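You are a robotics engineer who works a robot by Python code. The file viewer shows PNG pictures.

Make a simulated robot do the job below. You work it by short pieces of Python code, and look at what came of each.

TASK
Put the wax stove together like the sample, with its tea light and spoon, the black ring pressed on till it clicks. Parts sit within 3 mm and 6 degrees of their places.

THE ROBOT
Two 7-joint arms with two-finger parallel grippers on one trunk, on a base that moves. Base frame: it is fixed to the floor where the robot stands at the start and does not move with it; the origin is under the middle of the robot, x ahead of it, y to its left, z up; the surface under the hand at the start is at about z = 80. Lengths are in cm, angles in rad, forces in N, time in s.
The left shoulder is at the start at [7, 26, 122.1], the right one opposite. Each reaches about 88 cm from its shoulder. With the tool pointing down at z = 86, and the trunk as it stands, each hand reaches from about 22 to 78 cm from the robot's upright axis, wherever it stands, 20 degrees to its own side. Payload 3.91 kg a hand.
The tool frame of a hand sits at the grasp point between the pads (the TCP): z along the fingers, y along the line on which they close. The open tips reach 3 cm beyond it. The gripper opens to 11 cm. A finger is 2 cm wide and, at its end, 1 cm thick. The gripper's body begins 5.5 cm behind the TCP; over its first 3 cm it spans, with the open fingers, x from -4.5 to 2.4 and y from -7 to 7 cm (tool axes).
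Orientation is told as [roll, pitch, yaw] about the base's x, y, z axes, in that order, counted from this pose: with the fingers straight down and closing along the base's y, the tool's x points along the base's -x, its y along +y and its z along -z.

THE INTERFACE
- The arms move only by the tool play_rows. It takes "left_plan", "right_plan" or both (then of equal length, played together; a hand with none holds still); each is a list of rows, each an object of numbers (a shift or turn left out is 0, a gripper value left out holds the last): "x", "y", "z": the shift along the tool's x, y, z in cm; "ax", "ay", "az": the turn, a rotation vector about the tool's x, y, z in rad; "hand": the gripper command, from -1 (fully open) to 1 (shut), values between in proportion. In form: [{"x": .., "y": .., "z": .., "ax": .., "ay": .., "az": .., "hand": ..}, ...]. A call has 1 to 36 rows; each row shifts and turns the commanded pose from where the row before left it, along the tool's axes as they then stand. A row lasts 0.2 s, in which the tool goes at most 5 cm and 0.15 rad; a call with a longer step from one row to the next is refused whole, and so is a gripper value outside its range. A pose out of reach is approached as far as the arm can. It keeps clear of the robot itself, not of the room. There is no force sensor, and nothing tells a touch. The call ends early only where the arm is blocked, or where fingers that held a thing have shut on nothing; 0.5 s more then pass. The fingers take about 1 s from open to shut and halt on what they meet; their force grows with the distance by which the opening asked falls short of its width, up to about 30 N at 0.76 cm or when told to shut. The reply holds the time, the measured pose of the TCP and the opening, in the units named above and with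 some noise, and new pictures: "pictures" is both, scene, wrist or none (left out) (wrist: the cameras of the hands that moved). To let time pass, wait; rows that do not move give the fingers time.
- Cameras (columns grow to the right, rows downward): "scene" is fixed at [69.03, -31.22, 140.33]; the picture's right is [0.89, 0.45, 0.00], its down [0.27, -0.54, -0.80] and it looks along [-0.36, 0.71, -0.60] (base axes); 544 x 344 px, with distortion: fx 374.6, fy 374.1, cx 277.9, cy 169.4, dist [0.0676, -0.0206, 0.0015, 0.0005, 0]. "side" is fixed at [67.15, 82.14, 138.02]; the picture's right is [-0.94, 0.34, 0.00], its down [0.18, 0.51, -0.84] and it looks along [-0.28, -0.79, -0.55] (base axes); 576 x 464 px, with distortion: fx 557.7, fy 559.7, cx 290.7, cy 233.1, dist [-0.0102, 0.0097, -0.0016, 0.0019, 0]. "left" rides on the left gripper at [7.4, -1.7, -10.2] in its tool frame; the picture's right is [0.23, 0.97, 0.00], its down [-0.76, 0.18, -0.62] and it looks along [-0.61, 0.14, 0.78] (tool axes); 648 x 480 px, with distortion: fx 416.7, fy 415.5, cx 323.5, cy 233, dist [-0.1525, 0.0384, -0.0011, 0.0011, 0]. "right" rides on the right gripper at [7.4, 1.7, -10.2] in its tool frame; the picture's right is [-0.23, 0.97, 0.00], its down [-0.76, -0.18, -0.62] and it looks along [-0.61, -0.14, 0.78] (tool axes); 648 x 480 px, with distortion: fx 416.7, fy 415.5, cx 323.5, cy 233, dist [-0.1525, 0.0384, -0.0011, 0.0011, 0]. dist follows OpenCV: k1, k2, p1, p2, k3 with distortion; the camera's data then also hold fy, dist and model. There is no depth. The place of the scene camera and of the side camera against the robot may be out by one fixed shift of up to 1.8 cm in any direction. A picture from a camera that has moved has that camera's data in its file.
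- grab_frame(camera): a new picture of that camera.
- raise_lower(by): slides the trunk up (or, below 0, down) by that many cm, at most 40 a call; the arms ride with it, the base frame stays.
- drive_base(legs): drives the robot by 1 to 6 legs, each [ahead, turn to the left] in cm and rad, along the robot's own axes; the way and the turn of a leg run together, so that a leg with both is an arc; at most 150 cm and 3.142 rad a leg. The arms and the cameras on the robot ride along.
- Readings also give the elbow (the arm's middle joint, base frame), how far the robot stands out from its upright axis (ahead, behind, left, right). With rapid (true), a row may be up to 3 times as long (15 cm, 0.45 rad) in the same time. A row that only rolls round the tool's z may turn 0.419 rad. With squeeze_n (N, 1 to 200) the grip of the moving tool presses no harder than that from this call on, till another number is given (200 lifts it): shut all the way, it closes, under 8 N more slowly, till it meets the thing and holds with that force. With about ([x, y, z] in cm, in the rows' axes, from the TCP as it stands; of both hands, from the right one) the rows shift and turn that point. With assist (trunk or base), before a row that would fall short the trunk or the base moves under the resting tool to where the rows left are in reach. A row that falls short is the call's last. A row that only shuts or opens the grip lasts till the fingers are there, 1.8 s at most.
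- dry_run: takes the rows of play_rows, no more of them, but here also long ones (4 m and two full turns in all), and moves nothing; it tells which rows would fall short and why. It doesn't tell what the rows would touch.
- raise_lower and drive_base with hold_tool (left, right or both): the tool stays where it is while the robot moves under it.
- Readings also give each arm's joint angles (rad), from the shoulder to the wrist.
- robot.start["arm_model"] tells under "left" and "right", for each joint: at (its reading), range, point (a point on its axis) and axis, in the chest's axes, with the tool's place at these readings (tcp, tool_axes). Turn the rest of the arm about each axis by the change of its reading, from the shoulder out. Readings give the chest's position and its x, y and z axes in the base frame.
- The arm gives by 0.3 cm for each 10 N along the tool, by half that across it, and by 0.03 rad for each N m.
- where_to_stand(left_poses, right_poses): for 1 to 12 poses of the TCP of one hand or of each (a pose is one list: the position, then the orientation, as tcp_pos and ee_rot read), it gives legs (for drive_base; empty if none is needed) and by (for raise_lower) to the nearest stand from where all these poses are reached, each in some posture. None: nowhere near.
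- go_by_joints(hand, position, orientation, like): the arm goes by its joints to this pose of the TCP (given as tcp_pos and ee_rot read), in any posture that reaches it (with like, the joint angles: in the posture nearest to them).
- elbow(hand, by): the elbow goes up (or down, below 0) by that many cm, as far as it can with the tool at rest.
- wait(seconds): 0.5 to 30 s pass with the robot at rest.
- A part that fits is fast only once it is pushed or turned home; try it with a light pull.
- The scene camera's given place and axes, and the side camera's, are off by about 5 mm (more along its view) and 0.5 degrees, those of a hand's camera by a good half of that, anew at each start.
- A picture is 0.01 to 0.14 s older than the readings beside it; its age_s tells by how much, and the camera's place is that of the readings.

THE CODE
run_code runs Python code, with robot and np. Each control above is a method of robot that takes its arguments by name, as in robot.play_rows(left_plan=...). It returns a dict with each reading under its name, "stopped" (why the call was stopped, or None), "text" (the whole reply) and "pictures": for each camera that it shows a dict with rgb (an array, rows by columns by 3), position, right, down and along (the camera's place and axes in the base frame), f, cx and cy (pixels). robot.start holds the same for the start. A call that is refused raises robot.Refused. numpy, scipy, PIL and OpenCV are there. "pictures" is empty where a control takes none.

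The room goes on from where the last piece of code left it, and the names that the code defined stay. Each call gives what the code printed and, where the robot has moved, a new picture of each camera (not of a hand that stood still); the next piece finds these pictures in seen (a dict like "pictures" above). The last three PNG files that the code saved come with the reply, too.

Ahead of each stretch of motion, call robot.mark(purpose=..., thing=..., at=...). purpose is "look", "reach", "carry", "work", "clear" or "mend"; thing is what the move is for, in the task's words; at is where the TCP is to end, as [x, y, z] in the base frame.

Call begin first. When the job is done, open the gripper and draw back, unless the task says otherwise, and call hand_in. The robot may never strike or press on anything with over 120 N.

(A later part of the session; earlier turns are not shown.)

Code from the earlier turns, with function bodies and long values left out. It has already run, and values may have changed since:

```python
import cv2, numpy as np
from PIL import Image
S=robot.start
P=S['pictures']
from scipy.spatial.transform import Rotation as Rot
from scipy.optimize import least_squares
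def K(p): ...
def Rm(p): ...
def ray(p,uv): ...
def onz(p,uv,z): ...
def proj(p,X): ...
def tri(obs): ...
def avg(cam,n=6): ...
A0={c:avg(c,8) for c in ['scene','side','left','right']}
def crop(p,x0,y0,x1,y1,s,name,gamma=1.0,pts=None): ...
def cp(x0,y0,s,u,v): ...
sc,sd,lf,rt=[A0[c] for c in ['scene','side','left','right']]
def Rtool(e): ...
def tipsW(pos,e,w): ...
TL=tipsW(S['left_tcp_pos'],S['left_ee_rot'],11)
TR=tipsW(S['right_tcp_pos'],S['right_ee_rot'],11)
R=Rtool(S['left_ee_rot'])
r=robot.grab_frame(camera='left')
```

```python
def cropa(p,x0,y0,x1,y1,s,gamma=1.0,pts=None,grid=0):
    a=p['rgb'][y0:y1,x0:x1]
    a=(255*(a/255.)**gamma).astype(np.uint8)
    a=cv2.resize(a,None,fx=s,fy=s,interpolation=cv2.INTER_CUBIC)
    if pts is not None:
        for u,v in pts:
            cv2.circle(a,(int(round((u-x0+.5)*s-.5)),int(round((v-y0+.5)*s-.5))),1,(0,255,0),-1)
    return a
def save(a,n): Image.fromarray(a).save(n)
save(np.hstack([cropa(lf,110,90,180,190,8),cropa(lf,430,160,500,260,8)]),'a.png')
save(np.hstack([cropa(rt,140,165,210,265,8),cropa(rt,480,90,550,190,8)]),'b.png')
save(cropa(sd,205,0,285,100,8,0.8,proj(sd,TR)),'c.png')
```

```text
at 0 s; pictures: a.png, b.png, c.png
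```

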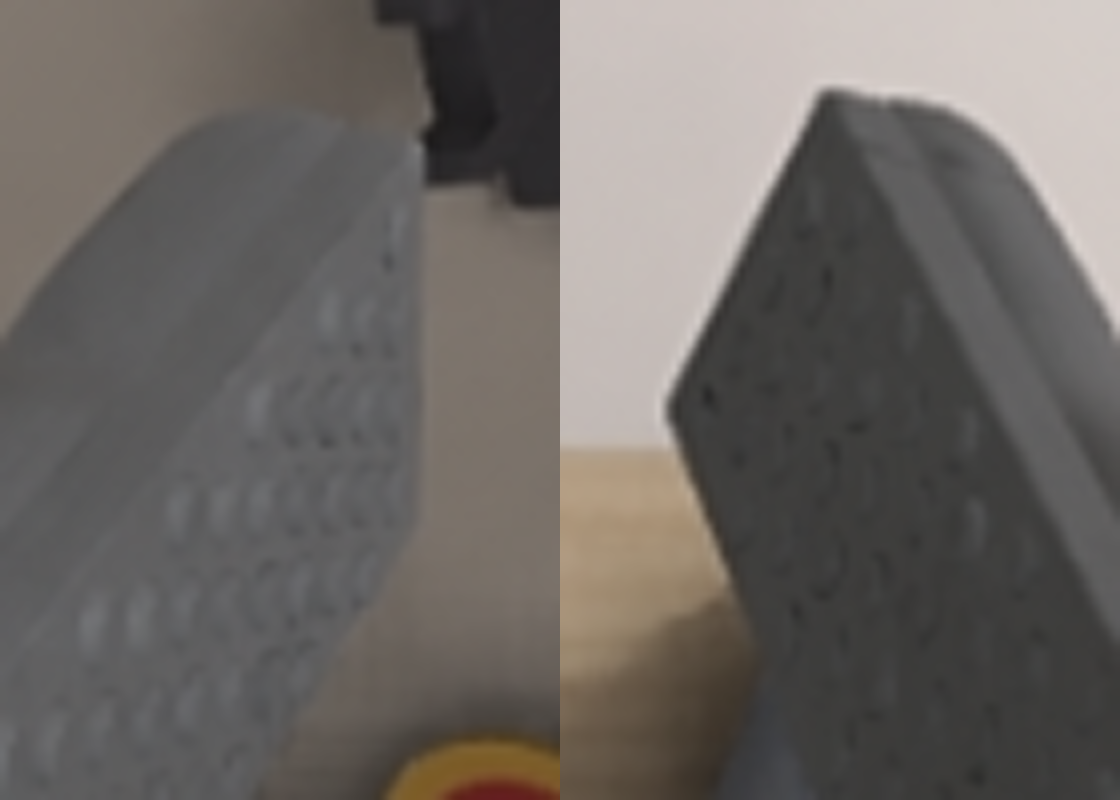

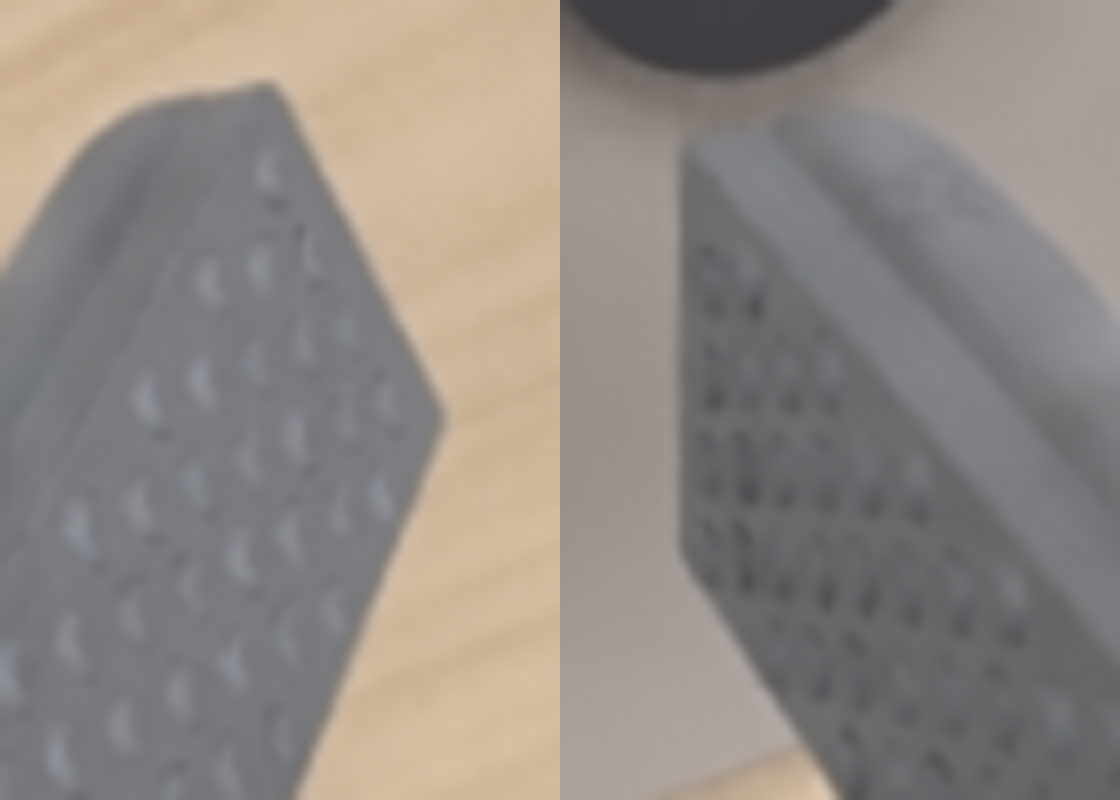

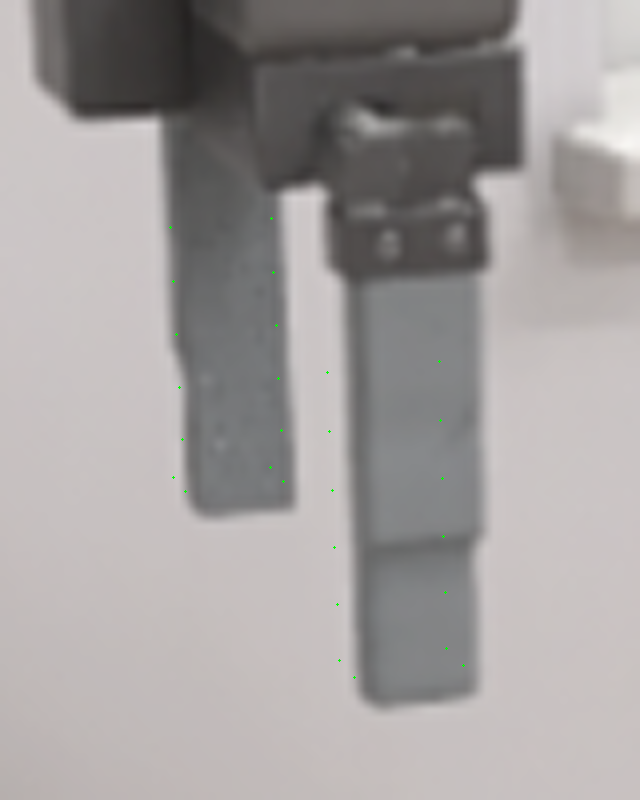

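```python
R0=np.diag([-1,1,-1.])
def nomR(s):
    a=np.array([-0.607,0.1415*s,0.782]);a/=np.linalg.norm(a); r=np.array([0.2271*s,0.9739,0]); r-=a*(r@a); r/=np.linalg.norm(r); return np.array([r,np.cross(a,r),a])
NOM={'left':(np.array([7.4,-1.72,-10.2]),nomR(1)),'right':(np.array([7.4,1.72,-10.2]),nomR(-1))}
def mk(p,pos,R):
    q=dict(p); q['position']=pos; q['right'],q['down'],q['along']=R; return q
def rv(v): return Rot.from_rotvec(v).as_matrix()
POSE={} # name: (hand,pos,R,width,pic)
def addpose(n,hand,r,pic):
    R1=Rtool(r[hand+'_ee_rot']); R2=Rm(pic).T@NOM[hand][1]
    R=Rot.from_matrix([R1,R2]).mean().as_matrix()
    p1=np.array(r[hand+'_tcp_pos']); p2=pic['position']-R2@NOM[hand][0]
    print(n,p1,p2.round(2),Rot.from_matrix(R1@R2.T).as_rotvec().round(4))
    POSE[n]=[hand,(p1+p2)/2,R,r[hand+'_grip_width'],pic]
addpose('L0','left',S,lf); addpose('R0','right',S,rt)
FO=[('L0','L0',1,-1,cp(110,90,8,423,141)),('L0','L0',-1,-1,cp(110,90,8,421,527)),('L0','L0',1,1,cp(430,160,8,264,86)),('L0','L0',-1,1,cp(430,160,8,105,410)),
('R0','R0',1,-1,cp(140,165,8,274,79)),('R0','R0',-1,-1,cp(140,165,8,447,415)),('R0','R0',1,1,cp(480,90,8,122,140)),('R0','R0',-1,1,cp(480,90,8,120,552)),
('side','L0',-1,-1,cp(380,170,6,140,422)),('side','L0',1,-1,cp(380,170,6,245,400)),('side','L0',-1,1,cp(380,170,6,550,866)),
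('side','R0',-1,-1,cp(205,0,8,197,518)),('side','R0',1,-1,cp(205,0,8,296,509)),
('scene','R0',1,1,cp(170,10,6,487,742)),('scene','R0',-1,1,cp(170,10,6,562,764)),('scene','R0',-1,-1,cp(170,10,6,283,1030)),('scene','L0',1,1,cp(170,10,6,989,256)),('scene','L0',-1,1,cp(170,10,6,1036,261))]
PO={'tea':{'scene':cp(245,230,8,383,191),'R0':cp(360,0,6,574,131),'side':cp(150,230,8,820,432)},
'ring':{'scene':cp(245,230,8,694,162),'R0':cp(360,0,6,868,430),'side':cp(150,230,8,575,690)},
'chim':{'scene':cp(245,230,8,680,439),'R0':cp(360,0,6,297,858),'side':cp(150,230,8,248,172)},
'spoon':{'scene':cp(300,125,8,744,640),'L0':cp(130,10,4,181,749),'side':cp(140,330,4,222,383)},
'key':{'scene':cp(300,125,8,210,282),'L0':cp(150,10,6,781,200),'side':cp(260,340,7,822,686)},
'c1':{'scene':cp(300,125,8,115,515),'L0':cp(150,10,6,40,138),'side':cp(260,340,7,468,248)},
'c2':{'scene':cp(300,125,8,397,555),'L0':cp(150,10,6,146,636),'side':cp(260,340,7,97,447)},
'c3':{'scene':cp(300,125,8,186,226),'L0':cp(150,10,6,1072,92)},
'seat':{'scene':cp(300,125,8,295,304),'L0':cp(150,10,6,790,373),'side':cp(260,340,7,686,772)},
'mat1':{'side':cp(150,230,8,976,64),'scene':np.array([220.5,301.])},
'smp':{'scene':cp(300,125,8,694,136),'L0':cp(180,125,6,829,509)},
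's1':{'scene':cp(300,125,8,504,506),'L0':cp(180,125,6,184,97),'side':cp(260,340,7,50,653)},
}
del PO['mat1']
def cams(x):
    C={};T={}
    for i,c in enumerate(['scene','side']):
        v=x[6*i:6*i+6]; p=A0[c]; C[c]=mk(p,p['position']+v[:3]+x[24:27],rv(v[3:])@Rm(p))
    for j,(n,(hand,pos,R,w,pic)) in enumerate(POSE.items()):
        v=x[30+6*j:36+6*j]; m=x[12:18] if hand=='left' else x[18:24]
        pp=pos+v[:3]; RR=rv(v[3:])@R; T[n]=(pp,RR,w)
        C[n]=mk(pic,pp+RR@(NOM[hand][0]+m[:3]),rv(m[3:])@NOM[hand][1]@RR.T)
    return C,T
def BA():
    n0=30+6*len(POSE); C,T=cams(np.zeros(n0))
    X0=np.array([tri([(C[c],uv) for c,uv in o.items()])[0] for o in PO.values()])
    sig=np.r_[[.4]*3,[.007]*3,[.4]*3,[.007]*3,[.22]*3,[.004]*3,[.22]*3,[.004]*3,[.8]*3,.06,.06,.04,np.tile([.1]*3+[.0015]*3,len(POSE))]
    def res(x):
        C,T=cams(x); r=[x[:n0]/sig]
        for c,n,sx,sy,uv in FO:
            pp,RR,w=T[n]; r.append((proj(C[c],pp+RR@[sx*(1+x[27]),sy*(w/2+x[29]),3+x[28]])[0]-uv)/.5)
        for X,o in zip(x[n0:].reshape(-1,3),PO.values()):
            for c,uv in o.items(): r.append((proj(C[c],X)[0]-uv)/.4)
        return np.concatenate(r)
    s=least_squares(res,np.r_[np.zeros(n0),X0.ravel()],x_scale=np.r_[sig,np.ones(X0.size)*.1])
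    sdv=np.sqrt(np.diag(np.linalg.inv(s.jac.T@s.jac)))
    return s,sdv,n0
np.set_printoptions(precision=3,suppress=True,linewidth=150)
s,sdv,n0=BA()
print(s.x[:n0].reshape(-1,6)); print(s.fun[n0:].round(1))
for k,X,e in zip(PO,s.x[n0:].reshape(-1,3),sdv[n0:].reshape(-1,3)): print(k,X,e)
C,T=cams(s.x)
```

```text
L0 [ 40.91  48.32 111.55] [ 41.18  48.35 111.46] [ 0.0005 -0.0025 -0.0004]
R0 [ 45.71   1.06 115.64] [ 45.73   1.25 115.7 ] [-0.0011 -0.001   0.0011]
[[-0.026  0.199  0.099 -0.002  0.     0.005]
 [-0.049 -0.412 -0.108 -0.004  0.002  0.004]
 [-0.056  0.323 -0.37   0.001 -0.004  0.001]
 [-0.418 -0.398  0.558  0.002  0.001  0.   ]
 [-0.297 -0.853 -0.036 -0.033 -0.014  0.062]
 [-0.014  0.037  0.01  -0.     0.    -0.   ]
 [ 0.019 -0.024 -0.01   0.    -0.    -0.   ]]
[ 0.4 -0.1 -0.6  0.1  0.1  0.3  0.1 -0.2  0.3 -0.3  0.2  0.4 -0.3 -0.1 -0.2  0.  -0.9  0.5 -0.1  0.4  0.5 -0.5  0.4  0.  -0.3 -0.1  0.2  0.2 -0.7
 -0.4  0.5 -0.1 -0.3 -0.8 -0.6  0.2 -0.1  0.1  0.1 -0.2 -0.5 -0.1 -0.3  0.   0.1  0.2  0.1  0.1  0.2 -0.1 -0.1  0.1  0.4  0.1 -0.7  0.6  0.2  0.6
  0.2 -0.1  0.4  0.3  0.1 -0.1  0.1 -0.2  0.8 -0.2 -0.2 -0.2  0.1  0.2 -0.2  0.6  0.8 -0.1 -0.4 -0.8  0.4 -0.1 -0.  -0.1 -0.2 -0.1 -0.5  0.3  0.6
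  0.4  0.  -0.  -0.  -0.   0.3 -0.5 -0.1 -0.4 -0.3  0.1]
tea [49.177 12.917 83.115] [0.112 0.109 0.155]
ring [55.386 17.942 82.344] [0.118 0.113 0.155]
chim [58.92   6.519 87.395] [0.117 0.113 0.149]
spoon [63.029 36.415 82.756] [0.131 0.115 0.162]
key [43.555 45.365 83.163] [0.109 0.108 0.163]
c1 [45.077 33.917 82.342] [0.109 0.108 0.16 ]
c2 [53.115 35.965 82.305] [0.116 0.11  0.16 ]
c3 [41.22  49.279 82.318] [0.115 0.115 0.208]
seat [46.25  45.946 82.853] [0.111 0.11  0.163]
smp [56.665 51.917 89.022] [0.132 0.12  0.172]
s1 [55.219 39.871 82.257] [0.119 0.111 0.162]
at 0 s; pictures: none, as the robot has not moved
```

```python
from scipy.ndimage import map_coordinates, gaussian_filter1d
def circ(c,r,a): return np.c_[c[0]+r*np.cos(a),c[1]+r*np.sin(a),np.full(len(a),c[2])]
def edgepts(p,U,N,w=2.0,thr=4):
    im=p['rgb'].astype(float); t=np.arange(-w-1,w+1.01,.1); out=[]
    for u,n in zip(U,N):
        q=u+t[:,None]*n
        if q[:,0].min()<1 or q[:,1].min()<1 or q[:,0].max()>im.shape[1]-2 or q[:,1].max()>im.shape[0]-2: continue
        pr=np.array([map_coordinates(im[:,:,k],[q[:,1],q[:,0]],order=1) for k in range(3)])
        g=np.linalg.norm(gaussian_filter1d(pr,5,axis=1,order=1,mode='nearest'),axis=0)*10
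        i=np.argmax(g[10:-10])+10
        if i in(10,len(t)-11) or g[i]<thr: continue
        out.append(q[i])
    return np.array(out).reshape(-1,2)
def cedges(p,c,r,a0=0,a1=360,w=2.0,thr=4,n=72):
    a=np.radians(np.linspace(a0,a1,n,endpoint=False)); U=proj(p,circ(c,r,a)); Tn=proj(p,circ(c,r,a+.01))-U
    N=np.c_[Tn[:,1],-Tn[:,0]]; N/=np.linalg.norm(N,axis=1)[:,None]
    return edgepts(p,U,N,w,thr)
def cres(p,c,r,E):
    W=onz(p,E,c[2]).reshape(-1,3); a=np.arctan2(W[:,1]-c[1],W[:,0]-c[0]); U=proj(p,circ(c,r,a)); Tn=proj(p,circ(c,r,a+.005))-proj(p,circ(c,r,a-.005))
    N=np.c_[Tn[:,1],-Tn[:,0]]; N/=np.linalg.norm(N,axis=1)[:,None]; return ((E-U)*N).sum(1)
def cfit(views,c,r,fixz=False,fixr=False,w=2.0,thr=4,it=3):
    x=np.r_[c,r]; x0=x.copy()
    views=[v if isinstance(v,tuple) else (v,0,360) for v in views]
    for k in range(it):
        Es=[cedges(p,x[:3],x[3],a0,a1,w if k==0 else min(w,2),thr) for p,a0,a1 in views]
        f=lambda y: np.concatenate([cres(v[0],y[:3],y[3],E) for v,E in zip(views,Es) if len(E)]+[[(y[2]-x0[2])*(1e4 if fixz else 0),(y[3]-x0[3])*(1e4 if fixr else 0)]])
        s=least_squares(f,x,loss='soft_l1',f_scale=.3); x=s.x
    return x,np.median(abs(s.fun)),Es
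for nm,c,r in [('tea',[49.18,12.92,83.1],1.9),('ringo',[55.39,17.94,82.35],2.9),('ringi',[55.39,17.94,82.35],1.6),('chimo',[58.92,6.52,87.4],2.85),('chimi',[58.92,6.52,87.4],2.4)]:
    x,m,Es=cfit([C['scene'],C['side'],C['R0']],c,r,w=1.5); print(nm,x,m,[len(E) for E in Es], [cfit([C[k]],c,r,fixz=True,w=1.5)[0] for k in('scene','side','R0')])
for nm,c,r in [('seato',[46.25,45.95,82.8],2.4),('seati',[46.25,45.95,82.8],2.0),('smpring',[56.66,51.92,88.7],2.95),('smpspoon',[56.66,51.92,89.0],2.1),('smpwax',[56.66,51.92,89.0],1.45),('spoon',[63.03,36.42,82.76],2.1),('wax',[63.03,36.42,82.76],1.45)]:
    x,m,Es=cfit([C['L0']],c,r,fixz=True,thr=2); print(nm,x,m,len(Es[0]))
print('notch',onz(C['R0'],[cp(360,0,6,155,614),cp(360,0,6,314,586)],81.5))
print('chim bottom',cfit([(C['scene'],-130,-20),(C['side'],30,140)],[58.92,6.52,81.5],2.85,fixr=True)[:2])
print('tea bottom',cfit([(C['scene'],-120,-20),(C['side'],30,130)],[49.18,12.92,81.5],1.9,fixr=True,thr=2)[:2])
print('label',tri([(C['scene'],cp(300,125,8,468,521)),(C['L0'],cp(130,10,4,320,476)),(C['side'],cp(260,340,7,99,654))]))
print('prong a',tri([(C['L0'],cp(150,10,6,70,484)),(C['side'],cp(260,340,7,404,115))]))
print('prong b',tri([(C['L0'],cp(150,10,6,102,605)),(C['side'],cp(260,340,7,316,160))]))
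print('handle end',tri([(C['scene'],cp(300,125,8,734,975)),(C['side'],cp(140,330,4,70,130))]))
print('handle start',tri([(C['scene'],cp(300,125,8,738,759)),(C['side'],cp(140,330,4,150,266))]))
print('smp handle end',tri([(C['scene'],cp(300,125,8,686,360)),(C['side'],cp(140,330,4,354,291)),(C['L0'],cp(180,125,6,70,521))]))
print('smp handle start',tri([(C['scene'],cp(300,125,8,692,214)),(C['side'],cp(140,330,4,484,484)),(C['L0'],cp(180,125,6,520,521))]))
```

```text
tea [49.176 12.906 83.134  1.916] 0.20234907906514907 [72, 72, 61] [array([49.105, 12.959, 83.1  ,  1.965]), array([49.16 , 12.889, 83.1  ,  1.95 ]), array([49.219, 12.904, 83.1  ,  1.888])]
ringo [55.416 17.858 82.344  3.023] 0.3251640894929477 [72, 69, 72] [array([55.38 , 17.91 , 82.35 ,  3.012]), array([55.403, 17.859, 82.35 ,  2.975]), array([55.429, 17.848, 82.35 ,  3.036])]
ringi [55.437 17.921 82.417  1.618] 0.1051173746674599 [66, 69, 67] [array([55.387, 17.968, 82.35 ,  1.643]), array([55.427, 17.846, 82.35 ,  1.61 ]), array([55.481, 17.946, 82.35 ,  1.625])]
chimo [59.024  6.514 87.335  2.783] 0.2719297503356055 [36, 35, 72] [array([58.902,  6.501, 87.4  ,  2.797]), array([59.056,  6.733, 87.4  ,  2.686]), array([59.007,  6.496, 87.4  ,  2.795])]
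chimi [58.976  6.491 87.467  2.382] 0.11161221642160626 [72, 72, 72] [array([58.893,  6.506, 87.4  ,  2.385]), array([58.983,  6.417, 87.4  ,  2.383]), array([59.026,  6.501, 87.4  ,  2.386])]
seato [46.311 45.952 82.8    2.332] 0.104528107631716 72
seati [46.318 45.958 82.8    1.959] 0.09329377976969391 65
smpring [56.683 51.938 88.7    3.022] 0.3923483707841053 69
smpspoon [56.727 51.92  89.     2.102] 0.10161461351927153 70
smpwax [56.726 51.918 89.     1.46 ] 0.09301693303892197 72
spoon [63.148 36.382 82.76   2.103] 0.2822534767103635 66
wax [63.115 36.375 82.76   1.436] 0.10084104751725731 72
notch [[56.567  5.181 81.5  ]
 [56.647  8.091 81.5  ]]
chim bottom (array([58.932,  6.534, 81.519,  2.85 ]), np.float64(0.09942783917148425))
tea bottom (array([48.936, 12.73 , 81.026,  1.9  ]), np.float64(0.6194752532531902))
label (array([54.261, 39.565, 81.451]), [array([-0.1, -0. ]), array([0.1, 0. ]), array([-0.1, -0. ])])
prong a (array([47.677, 36.72 , 89.336]), [array([-0.4,  0.2]), array([0.2, 0.2])])
prong b (array([49.428, 37.165, 89.262]), [array([-0.7,  0.4]), array([0.4, 0.4])])
handle end (array([65.787, 24.314, 82.439]), [array([0.2, 0.1]), array([ 0.3, -0.1])])
handle start (array([64.184, 31.467, 82.946]), [array([0.6, 0.2]), array([ 1. , -0.3])])
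smp handle end (array([59.482, 39.822, 89.259]), [array([ 0.1, -0.1]), array([-0.2, -0.2]), array([ 0.2, -0.5])])
smp handle start (array([57.832, 47.   , 89.375]), [array([0.2, 0. ]), array([0.9, 0.4]), array([-0.7,  0.3])])
at 0 s; pictures: none, as the robot has not moved
```

```python
from scipy.spatial.transform import Slerp
from scipy.interpolate import BSpline
def Ry(yaw): return Rtool([0,0,yaw])
def hv(w): return float(np.clip(1-2*w/11,-1,1))
CMD={'left':[T['L0'][0].copy(),Ry(0)],'right':[T['R0'][0].copy(),Ry(0)]}
def plan(hand,pts,R1=None,n=None,w=None,w0=None,v=3.0,start=None,wspan=(0,1),rspan=(0,1)):
    p0,Ra=start or CMD[hand]; R1=Ra if R1 is None else R1
    cpts=np.array([p0]+[np.array(q,float) for q in pts]); k=min(2,len(cpts)-1)
    kn=np.r_[[0]*k,np.linspace(0,1,len(cpts)-k+1),[1]*k]; D=BSpline(kn,cpts,k)(np.linspace(0,1,600))
    sl=np.r_[0,np.cumsum(np.linalg.norm(np.diff(D,axis=0),axis=1))]+np.linspace(0,1e-9,600); L=sl[-1]
    ang=Rot.from_matrix(Ra.T@R1).as_rotvec()
    n=n or int(max(2,np.ceil(L/v),np.ceil(np.linalg.norm(ang)/.09/(rspan[1]-rspan[0]))))
    rows=[];p=p0;R=Ra
    for i in range(1,n+1):
        t=i/n; u=t*t*(3-2*t)
        q=np.array([np.interp(u*L,sl,D[:,j]) for j in range(3)])
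        tr=np.clip((t-rspan[0])/(rspan[1]-rspan[0]),0,1); Rn=Ra@rv(ang*tr*tr*(3-2*tr))
        d=R.T@(q-p); a=Rot.from_matrix(R.T@Rn).as_rotvec()
        row=dict(zip(['x','y','z','ax','ay','az'],map(float,np.r_[d,a])))
        if w is not None:
            tw=np.clip((t-wspan[0])/(wspan[1]-wspan[0]),0,1)
            if tw>0: row['hand']=hv(w if w0 is None else w0+(w-w0)*tw)
        rows.append(row);p=q;R=Rn
    return rows,[p,R]
LOG=[]
def report(r,hand='left'):
    print('stopped',r['stopped'],'cmd',CMD[hand][0],Rot.from_matrix(CMD[hand][1]@R0).as_euler('xyz'),'read',r[hand+'_tcp_pos'],r[hand+'_ee_rot'],'w',r[hand+'_grip_width'])
    LOG.append((CMD[hand][0].copy(),CMD[hand][1].copy(),r))
def go(pts,R1=None,hand='left',extra=[],**k):
    rows,end=plan(hand,pts,R1,**k)
    r=robot.play_rows(**{hand+'_plan':rows+extra}); CMD[hand]=end; report(r,hand)
    if r['stopped']: print(r['text'])
    return r
YB=np.radians(14.2)
print('wood',onz(C['side'],[cp(150,230,8,850,330),cp(150,230,8,980,285)],82.2))
rows,e=plan('left',[[48.5,22,98],[49.18,12.91,91]],Ry(YB))
r2,e=plan('left',[[49.18,12.91,85.2]],start=e)
print(robot.dry_run(left_plan=rows+r2)['text'])
rows,e=plan('left',[[57,15,101],[59,6.5,95]],Ry(-.03))
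r2,e=plan('left',[[59,6.5,87]],start=e)
print(robot.dry_run(left_plan=rows+r2)['text'])
```

```text
wood [[47.313  8.716 82.2  ]
 [44.273  8.107 82.2  ]]
left hand would fall short: row 8, 9, 10, 11, 12, 13, 16 (row 8: joint 1, 7 at its end (1 is at the shoulder); short by 3.4 cm and 0.017 rad; another posture of the arm reaches the last pose; with assist the robot looks for a place from which the rows are in reach)
left hand would fall short: row 10, 11, 12, 13, 14, 15, 16, 18, 19, 20 (row 10: joint 1, 2 at its end (1 is at the shoulder); short by 4.1 cm and 0.0 rad; another posture of the arm reaches the last pose; with assist the robot looks for a place from which the rows are in reach)
at 0 s; pictures: scene, side
```

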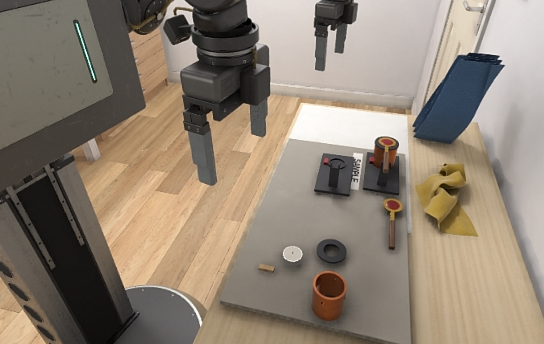

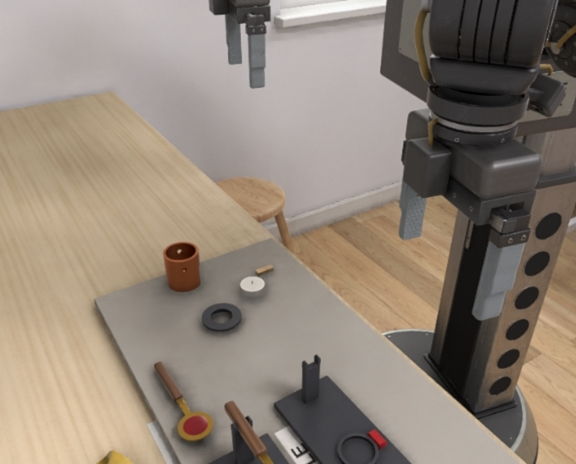

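```python
AM=S['arm_model']; CH=np.array([0,0,122.05])
def fk(q,hand='left',ch=CH):
    m=AM[hand]; R=np.eye(3); t=np.zeros(3); pts=[]
    for i in range(7):
        pt=np.array(m['point'][i]); pts.append(R@pt+t+ch)
        Ri=rv(np.array(m['axis'][i])*(q[i]-m['at'][i])); t=t+R@(pt-Ri@pt); R=R@Ri
    return R@m['tcp']+t+ch,R@np.array(m['tool_axes']).T,np.array(pts)
def ik(p,R,q0,hand='left',reg=.05,ch=CH):
    rg=np.array(AM[hand]['range']); mid=rg.mean(1); hw=(rg[:,1]-rg[:,0])/2
    def f(q):
        a,b,_=fk(q,hand,ch); return np.r_[a-p,30*Rot.from_matrix(b@R.T).as_rotvec(),reg*((q-mid)/hw)**3]
    s=least_squares(f,np.clip(q0,rg[:,0]+1e-3,rg[:,1]-1e-3),bounds=(rg[:,0],rg[:,1]),max_nfev=150); return s.x,np.linalg.norm(s.fun[:6]),np.min(hw-abs(s.x-mid))
rng=np.random.default_rng(0); rg=np.array(AM['left']['range'])
tg={'teaH':([49.2,12.9,92],YB),'tea':([49.2,12.9,85.2],YB),'seat':([46.3,46,86],YB),'seatH':([46.3,46,97],YB),'chim':([59,6.5,87],-.03),'ring':([55.4,17.9,84.7],YB),'spoon-':([64.4,30.5,84.8],YB-1.57),'spoon+':([64.4,30.5,84.8],YB+1.57),'spP-':([47.7,40,91.5],YB-1.57),'spP+':([47.7,40,91.5],YB+1.57)}
for k,(p,y) in tg.items():
    sol=[]
    for i in range(7):
        q,e,m=ik(np.array(p),Ry(y),rng.uniform(rg[:,0],rg[:,1]),reg=.3)
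        if e<.1 and not any(np.abs(q-a).max()<.3 for a,_ in sol): sol.append((q,m))
    for q,m in sol: print(k,q,round(m,2),fk(q)[2][3])
```

```text
teaH [ 1.851  0.237 -2.162  1.846 -0.999  0.128 -2.901] 0.1 [ 43.383  32.379 130.741]
tea [ 1.697  0.219 -2.188  1.755 -0.97   0.019 -2.962] 0.04 [ 44.388  31.764 125.   ]
seat [ 1.641 -0.095  2.044  1.756  1.1   -0.014 -2.964] 0.04 [ 44.915  25.162 123.328]
seat [ 1.592  1.062 -1.964  1.743 -1.199 -0.052  2.487] 0.27 [ 27.931  57.641 121.317]
seatH [ 2.019  1.054 -2.191  1.86  -1.295  0.144  2.576] 0.17 [ 26.576  57.648 129.481]
seatH [ 1.732 -0.164  1.745  1.847  1.385  0.113 -3.002] 0.0 [ 44.405  22.826 127.601]
seatH [-0.859  2.26   0.434  1.897 -0.926  0.244  2.661] 0.29 [ 27.792  54.364 136.308]
chim [ 1.573  0.024 -1.954  1.139 -1.221  0.16   2.683] 0.25 [ 44.879  24.027 121.008]
ring [ 1.533  0.352 -1.917  1.48  -1.21  -0.003  2.952] 0.05 [ 43.442  36.287 119.647]
spoon- [ 1.55   0.378 -2.06   0.969 -1.14   0.257  0.901] 0.33 [ 43.122  37.402 119.869]
spoon- [ 1.624 -0.191  2.276  1.04   0.971  0.377  2.443] 0.21 [ 44.631  21.119 122.046]
spoon+ [ 0.738  0.087 -0.092  1.179  0.363 -1.934  1.487] 0.07 [34.642 28.993 96.233]
spoon+ [ 1.574  0.37  -2.129  0.991 -1.092  0.296 -2.201] 0.37 [ 43.212  37.226 120.534]
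spP- [ 1.888 -0.187  2.236  1.896  0.909  0.118  1.749] 0.21 [ 43.324  21.342 132.003]
spP- [-1.061  2.391  0.503  1.904 -0.803  0.14   1.256] 0.09 [ 33.349  50.696 133.7  ]
spP- [ 1.819  0.928 -2.118  1.868 -1.196  0.042  1.156] 0.27 [ 31.412  54.693 126.587]
spP+ [-1.058  2.396  0.495  1.905 -0.795  0.142 -1.885] 0.09 [ 33.397  50.588 133.818]
spP+ [ 1.824  0.926 -2.128  1.869 -1.19   0.044 -1.986] 0.28 [ 31.441  54.649 126.71 ]
at 0 s; pictures: none, as the robot has not moved
```

```python
q0=np.array(S['left_joint angles'])
for tgt,y in [([49.18,12.91,95],-.35),([48.5,18,97],-.35),([46,30,102],-.2)]:
    q1,e,m=ik(np.array(tgt),Ry(y),[1.8,.3,-2.1,1.8,-1,.1,2.7],reg=.3); print(tgt,q1,e,m)
    for t in np.linspace(0,1,7):
        p,R,pts=fk(q0+(q1-q0)*t); print('  ',p,R[:,2],pts[3])
for k,p,y in [('tea',[49.18,12.91,85.2],-.35),('tea',[49.18,12.91,85.2],-.25),('ring',[55.4,17.9,84.7],-.2)]:
    print(k,ik(np.array(p),Ry(y),[1.8,.3,-2.1,1.8,-1,.1,2.7],reg=.3))
print(robot.where_to_stand(left_poses=[[49.2,12.9,85.2,0,0,-.3],[46.3,46,86,0,0,YB],[59,6.5,87,0,0,-.03],[64.4,30.5,84.8,0,0,YB-1.57]])['text'])
```

```text
[49.18, 12.91, 95] [ 1.848  0.281 -2.03   1.861 -1.134  0.15   2.772] 0.003859541474138829 0.23041485378465998
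   [ 40.974  48.19  111.494] [ 0.002 -0.001 -1.   ] [ 18.027  55.325 143.476]
   [ 36.619  53.255 105.21 ] [ 0.1   -0.225 -0.969] [  9.909  61.813 134.282]
   [37.148 47.913 96.277] [ 0.126 -0.476 -0.87 ] [  9.941  63.838 122.121]
   [41.143 35.384 91.182] [ 0.03  -0.645 -0.764] [ 17.964  61.233 113.198]
   [44.075 21.871 90.882] [-0.136 -0.632 -0.763] [ 29.818  54.58  111.945]
   [45.391 13.438 92.213] [-0.197 -0.399 -0.896] [ 39.692  44.998 118.915]
   [49.182 12.911 95.   ] [-0. -0. -1.] [ 43.059  33.824 130.909]
[48.5, 18, 97] [ 1.916  0.411 -2.061  1.957 -1.134  0.166  2.725] 0.0037167824434130446 0.2770213423744061
   [ 40.974  48.19  111.494] [ 0.002 -0.001 -1.   ] [ 18.027  55.325 143.476]
   [ 36.355  53.205 105.859] [ 0.097 -0.209 -0.973] [  9.752  61.547 135.07 ]
   [36.51  48.403 97.578] [ 0.126 -0.449 -0.884] [  9.296  63.849 123.661]
   [40.194 36.976 92.75 ] [ 0.043 -0.616 -0.787] [ 16.625  62.056 115.17 ]
   [43.194 24.769 92.391] [-0.107 -0.61  -0.785] [ 27.896  56.617 113.948]
   [44.837 17.495 93.793] [-0.167 -0.39  -0.906] [ 37.571  48.435 120.761]
   [48.502 18.001 97.   ] [-0. -0. -1.] [ 41.143  38.596 132.798]
[46, 30, 102] [ 2.108  0.722 -2.149  2.099 -1.197  0.24   2.677] 0.0041027131874771874 0.26897848968630567
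   [ 40.974  48.19  111.494] [ 0.002 -0.001 -1.   ] [ 18.027  55.325 143.476]
   [ 35.659  53.525 107.563] [ 0.089 -0.167 -0.982] [  9.23   60.845 136.935]
   [ 34.745  50.328 100.654] [ 0.125 -0.381 -0.916] [  7.422  63.599 127.217]
   [37.635 41.613 96.213] [ 0.069 -0.539 -0.839] [ 12.83   63.423 119.658]
   [40.818 32.446 95.689] [-0.047 -0.545 -0.837] [ 22.232  60.563 118.404]
   [43.129 27.715 97.52 ] [-0.102 -0.355 -0.929] [ 30.66   55.557 124.568]
   [ 46.003  30.001 101.999] [-0. -0. -1.] [ 33.709  49.059 136.015]
tea (array([ 1.597,  0.275, -2.008,  1.734, -1.142, -0.043,  2.665]), np.float64(0.003753965482789581), np.float64(0.32414101970805054))
tea (array([ 1.591,  0.277, -1.997,  1.733, -1.151, -0.047,  2.762]), np.float64(0.004290320747995709), np.float64(0.24014653332727365))
ring (array([ 1.568,  0.34 , -1.986,  1.492, -1.155,  0.029,  2.53 ]), np.float64(0.0029984107050609614), np.float64(0.31091175400078885))
legs: [[7.5, 0.0]]
by: 0.0
at 0 s; pictures: scene, side
```

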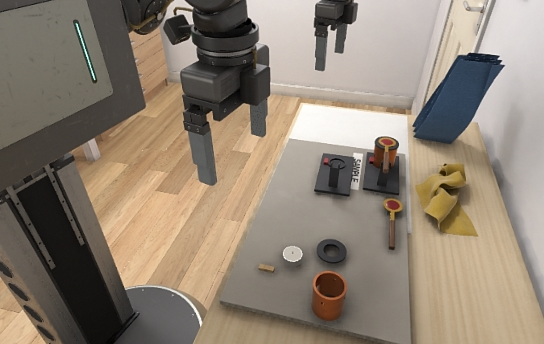

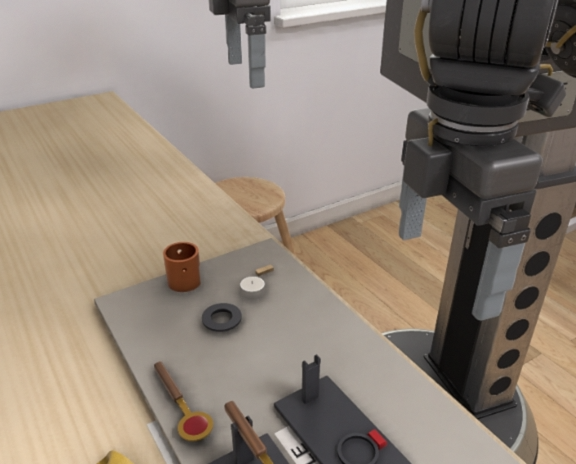

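```python
tgt=[47.5,26,103.]; y=-.25
q1,e,m=ik(np.array(tgt),Ry(y),[1.8,.3,-2.1,1.8,-1,.1,2.7],reg=.3); print(q1,m,min(fk(q0+(q1-q0)*t)[0][2] for t in np.linspace(0,1,30)))
robot.mark(purpose='reach',thing='tea light',at=[49.18,12.91,85.25])
r=robot.go_by_joints(hand='left',position=tgt,orientation=[0,0,y],like=[float(a) for a in q1])
print(r['text']); CMD['left']=[np.array(tgt),Ry(y)]; report(r)
```

```text
[ 2.104  0.61  -2.122  2.047 -1.174  0.281  2.694] 0.29203398257192736 95.87987950444585
clock: 5.2
left_tcp_pos: [47.46, 26.05, 102.98]
left_ee_rot: [-0.002, -0.001, -0.248]
left_grip_width: 11.0
left_joint angles: [2.115, 0.604, -2.145, 2.049, -1.152, 0.283, 2.697]
left_elbow: [35.92, 45.72, 138.03]
right_tcp_pos: [45.73, 1.1, 115.62]
right_ee_rot: [-0.001, -0.001, 0.001]
right_grip_width: 11.01
right_joint angles: [2.234, -0.021, -1.812, 1.658, -1.25, 0.639, -3.009]
right_elbow: [37.22, -21.89, 144.88]
trunk travel left (down, up): [-73.1, 20.9]
robot x, y, heading: [-0.23, 0.28, 0.0]
stands out: [52.3, 28.4, 53.2, 32.3]
chest position: [0.01, 0.05, 122.25]
chest axes: [[1.0, 0.0, -0.0002], [0.0, 1.0, -0.0003], [0.0002, 0.0003, 1.0]]
stopped None cmd [ 47.5  26.  103. ] [ 0.    0.   -0.25] read [47.46, 26.05, 102.98] [-0.002, -0.001, -0.248] w 11.0
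at 5 s; pictures: scene, left, side
```

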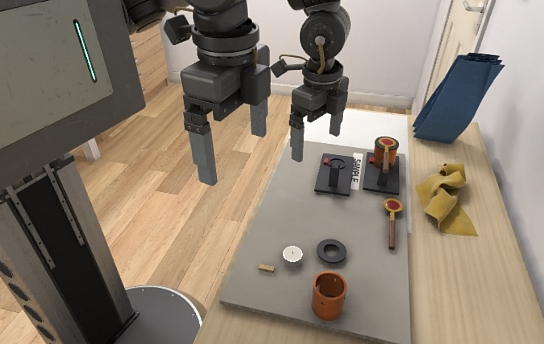

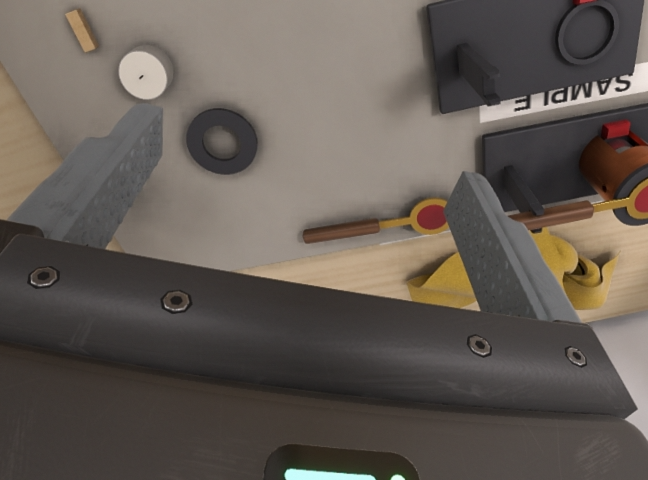

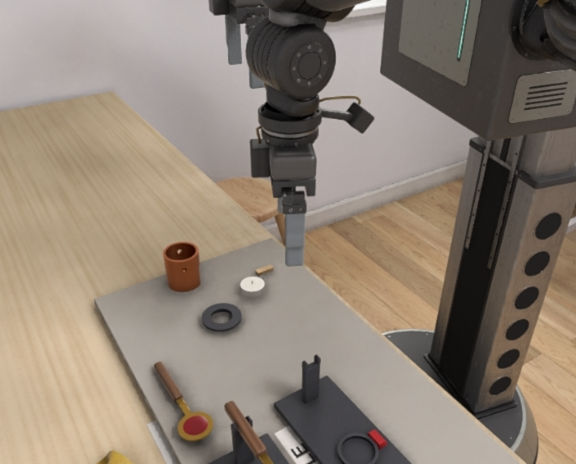

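```python
L1=avg('left',6); addpose('L1','left',r,L1)
XB=s.x[:30].copy()
def hcam(pic,pos,R):
    m=XB[12:18]; return mk(pic,pos+R@(NOM['left'][0]+m[:3]),rv(m[3:])@NOM['left'][1]@R.T)
c1=hcam(L1,*POSE['L1'][1:3])
for nm,c,rr in [('tea',[49.18,12.92,83.1],1.9),('ringo',[55.42,17.9,82.4],3.0),('ringi',[55.42,17.9,82.4],1.6),('seato',[46.3,45.95,82.8],2.33),('seati',[46.3,45.95,82.8],1.97)]:
    x,m,Es=cfit([c1],c,rr,fixz=True,thr=2,w=3); print(nm,x,m,len(Es[0]))
crop(c1,420,0,648,200,5,'a.png',.6,proj(c1,s.x[n0:].reshape(-1,3)))
crop(c1,60,0,280,190,5,'b.png',.8,proj(c1,s.x[n0:].reshape(-1,3)))
crop(c1,560,100,648,230,8,'c.png',.6)
rows,e=plan('left',[[49.0,14,97],[49.18,12.91,89.5]],Ry(-.25))
r2,e=plan('left',[[49.18,12.91,85.2]],start=e)
r3,e=plan('left',[[49.18,12.91,98],[46.3,46,98],[46.3,46,86]],Ry(YB),start=e)
print(robot.dry_run(left_plan=rows+r2+r3)['text'])
```

```text
L1 [ 47.46  26.05 102.98] [ 47.69  26.02 103.13] [-0.001 -0.     0.003]
tea [49.142 12.789 83.1    1.851] 0.09334015386015287 72
ringo [55.299 17.816 82.4    3.024] 0.2941857863505758 72
ringi [55.274 17.795 82.4    1.519] 0.21641426260933755 57
seato [46.302 45.812 82.8    2.332] 0.10107559108291655 60
seati [46.303 45.815 82.8    1.948] 0.101035064834725 72
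every row is in reach
at 5 s; pictures: scene, side, a.png, b.png, c.png
```

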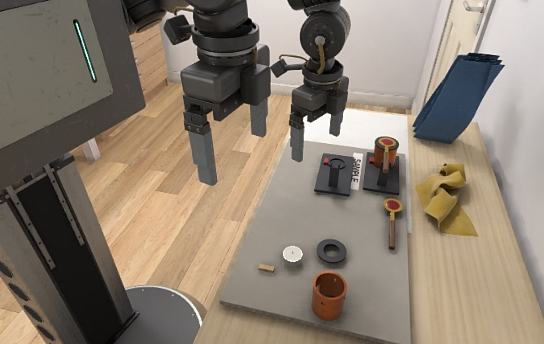

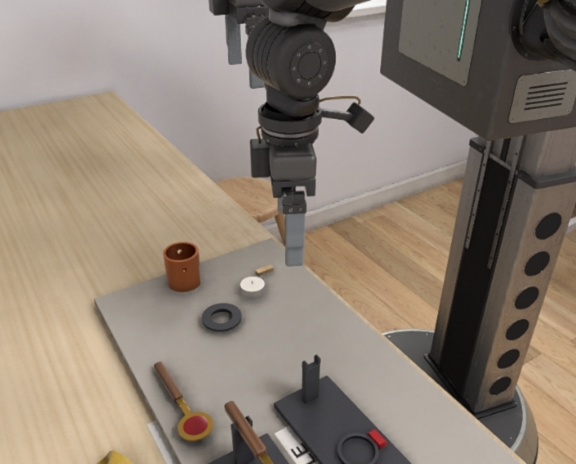

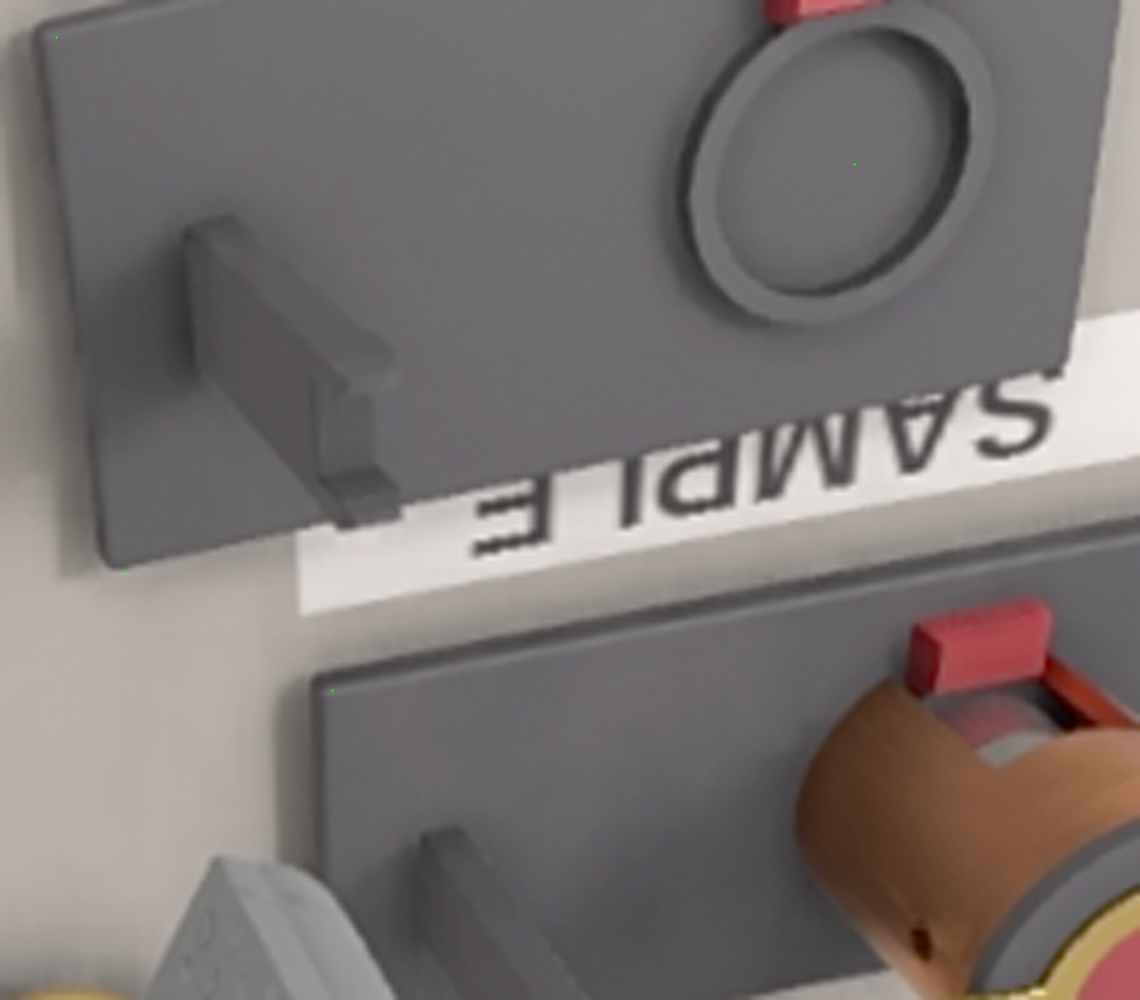

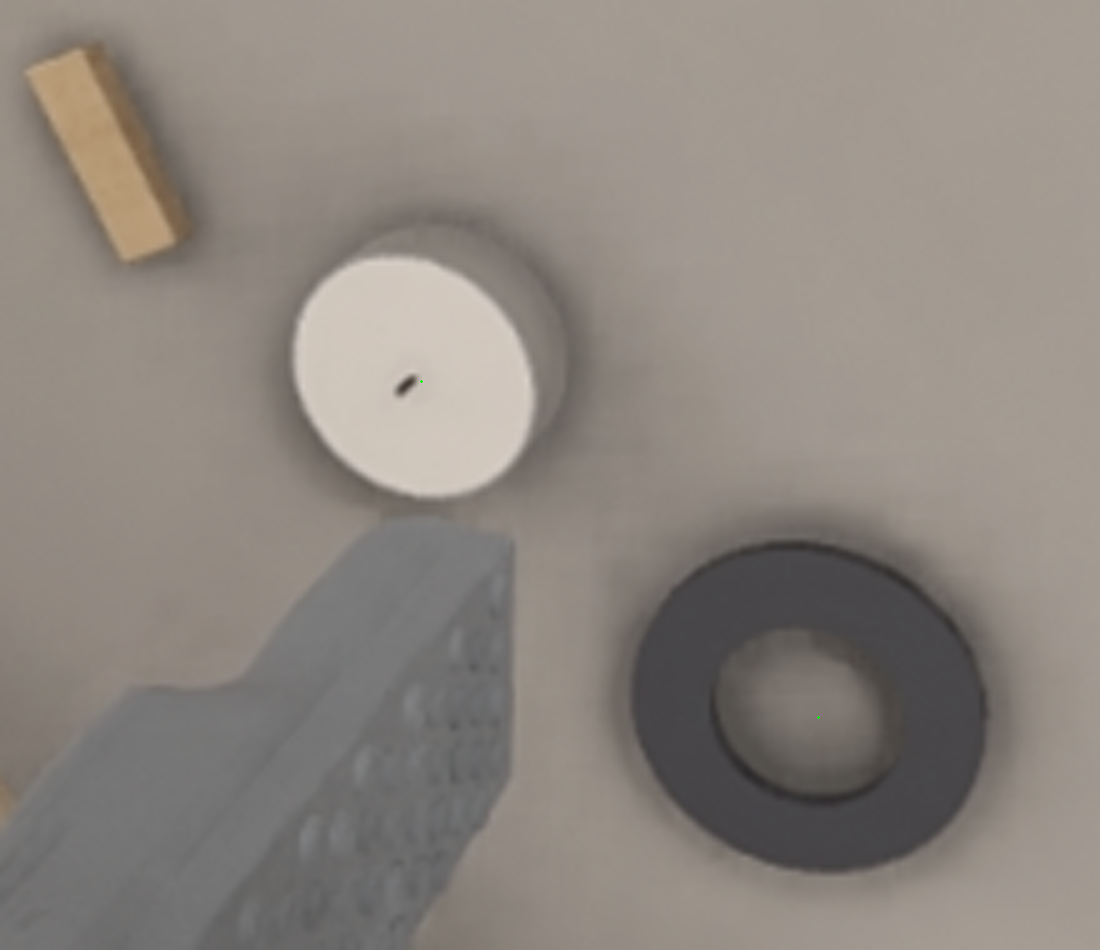

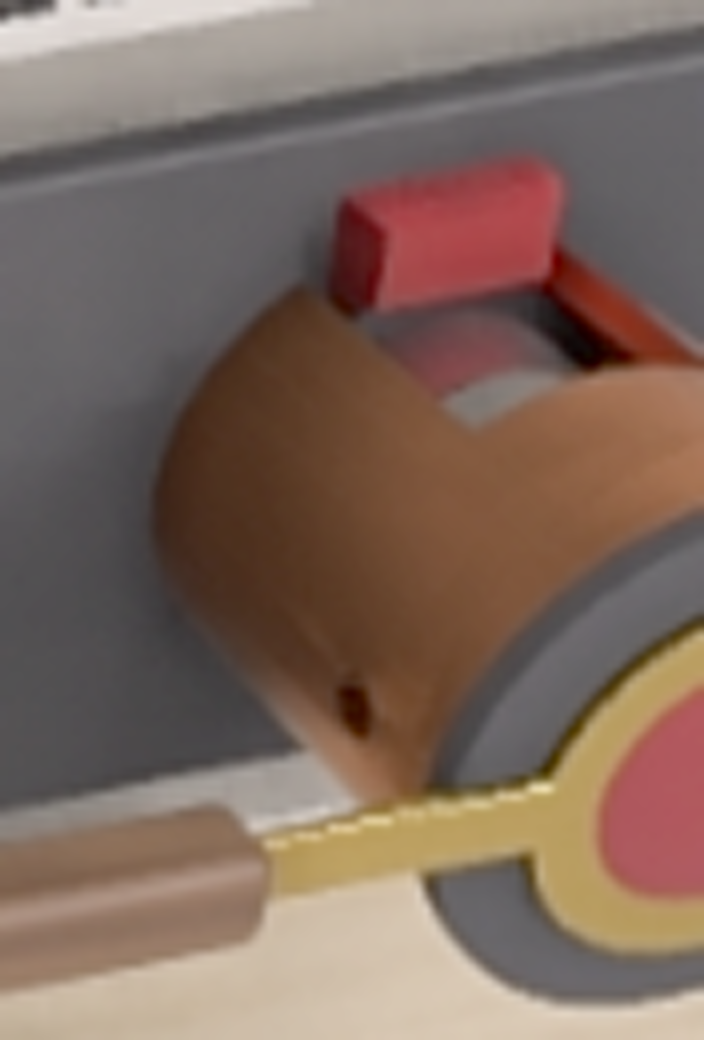

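```python
r1=r
robot.mark(purpose='reach',thing='tea light',at=[49.1,12.85,85.25])
r=go([[49.0,14,97],[49.1,12.85,89.0]],Ry(-.25),w=5.2,w0=11,v=2.6)
L2=avg('left',6); addpose('L2','left',r,L2); r2=r
print(r['left_joint angles'],r['chest position'])
c2=hcam(L2,np.array(r['left_tcp_pos']),Rtool(r['left_ee_rot']))
print(cfit([c2],[49.1,12.85,83.1],1.85,fixz=True,w=5)[:2])
crop(c2,170,40,450,260,4,'a.png',.8)
```

```text
stopped None cmd [49.1  12.85 89.  ] [ 0.    0.   -0.25] read [49.01, 12.97, 88.97] [0.0, 0.001, -0.25] w 5.21
L2 [49.01 12.97 88.97] [49.2  13.03 88.82] [-0.002 -0.002 -0.001]
[1.752, 0.246, -2.126, 1.81, -1.038, 0.059, 2.85] [0.03, 0.0, 122.13]
(array([49.076, 12.85 , 83.1  ,  1.852]), np.float64(0.19541422438223188))
at 7 s; pictures: scene, left, side, a.png
```

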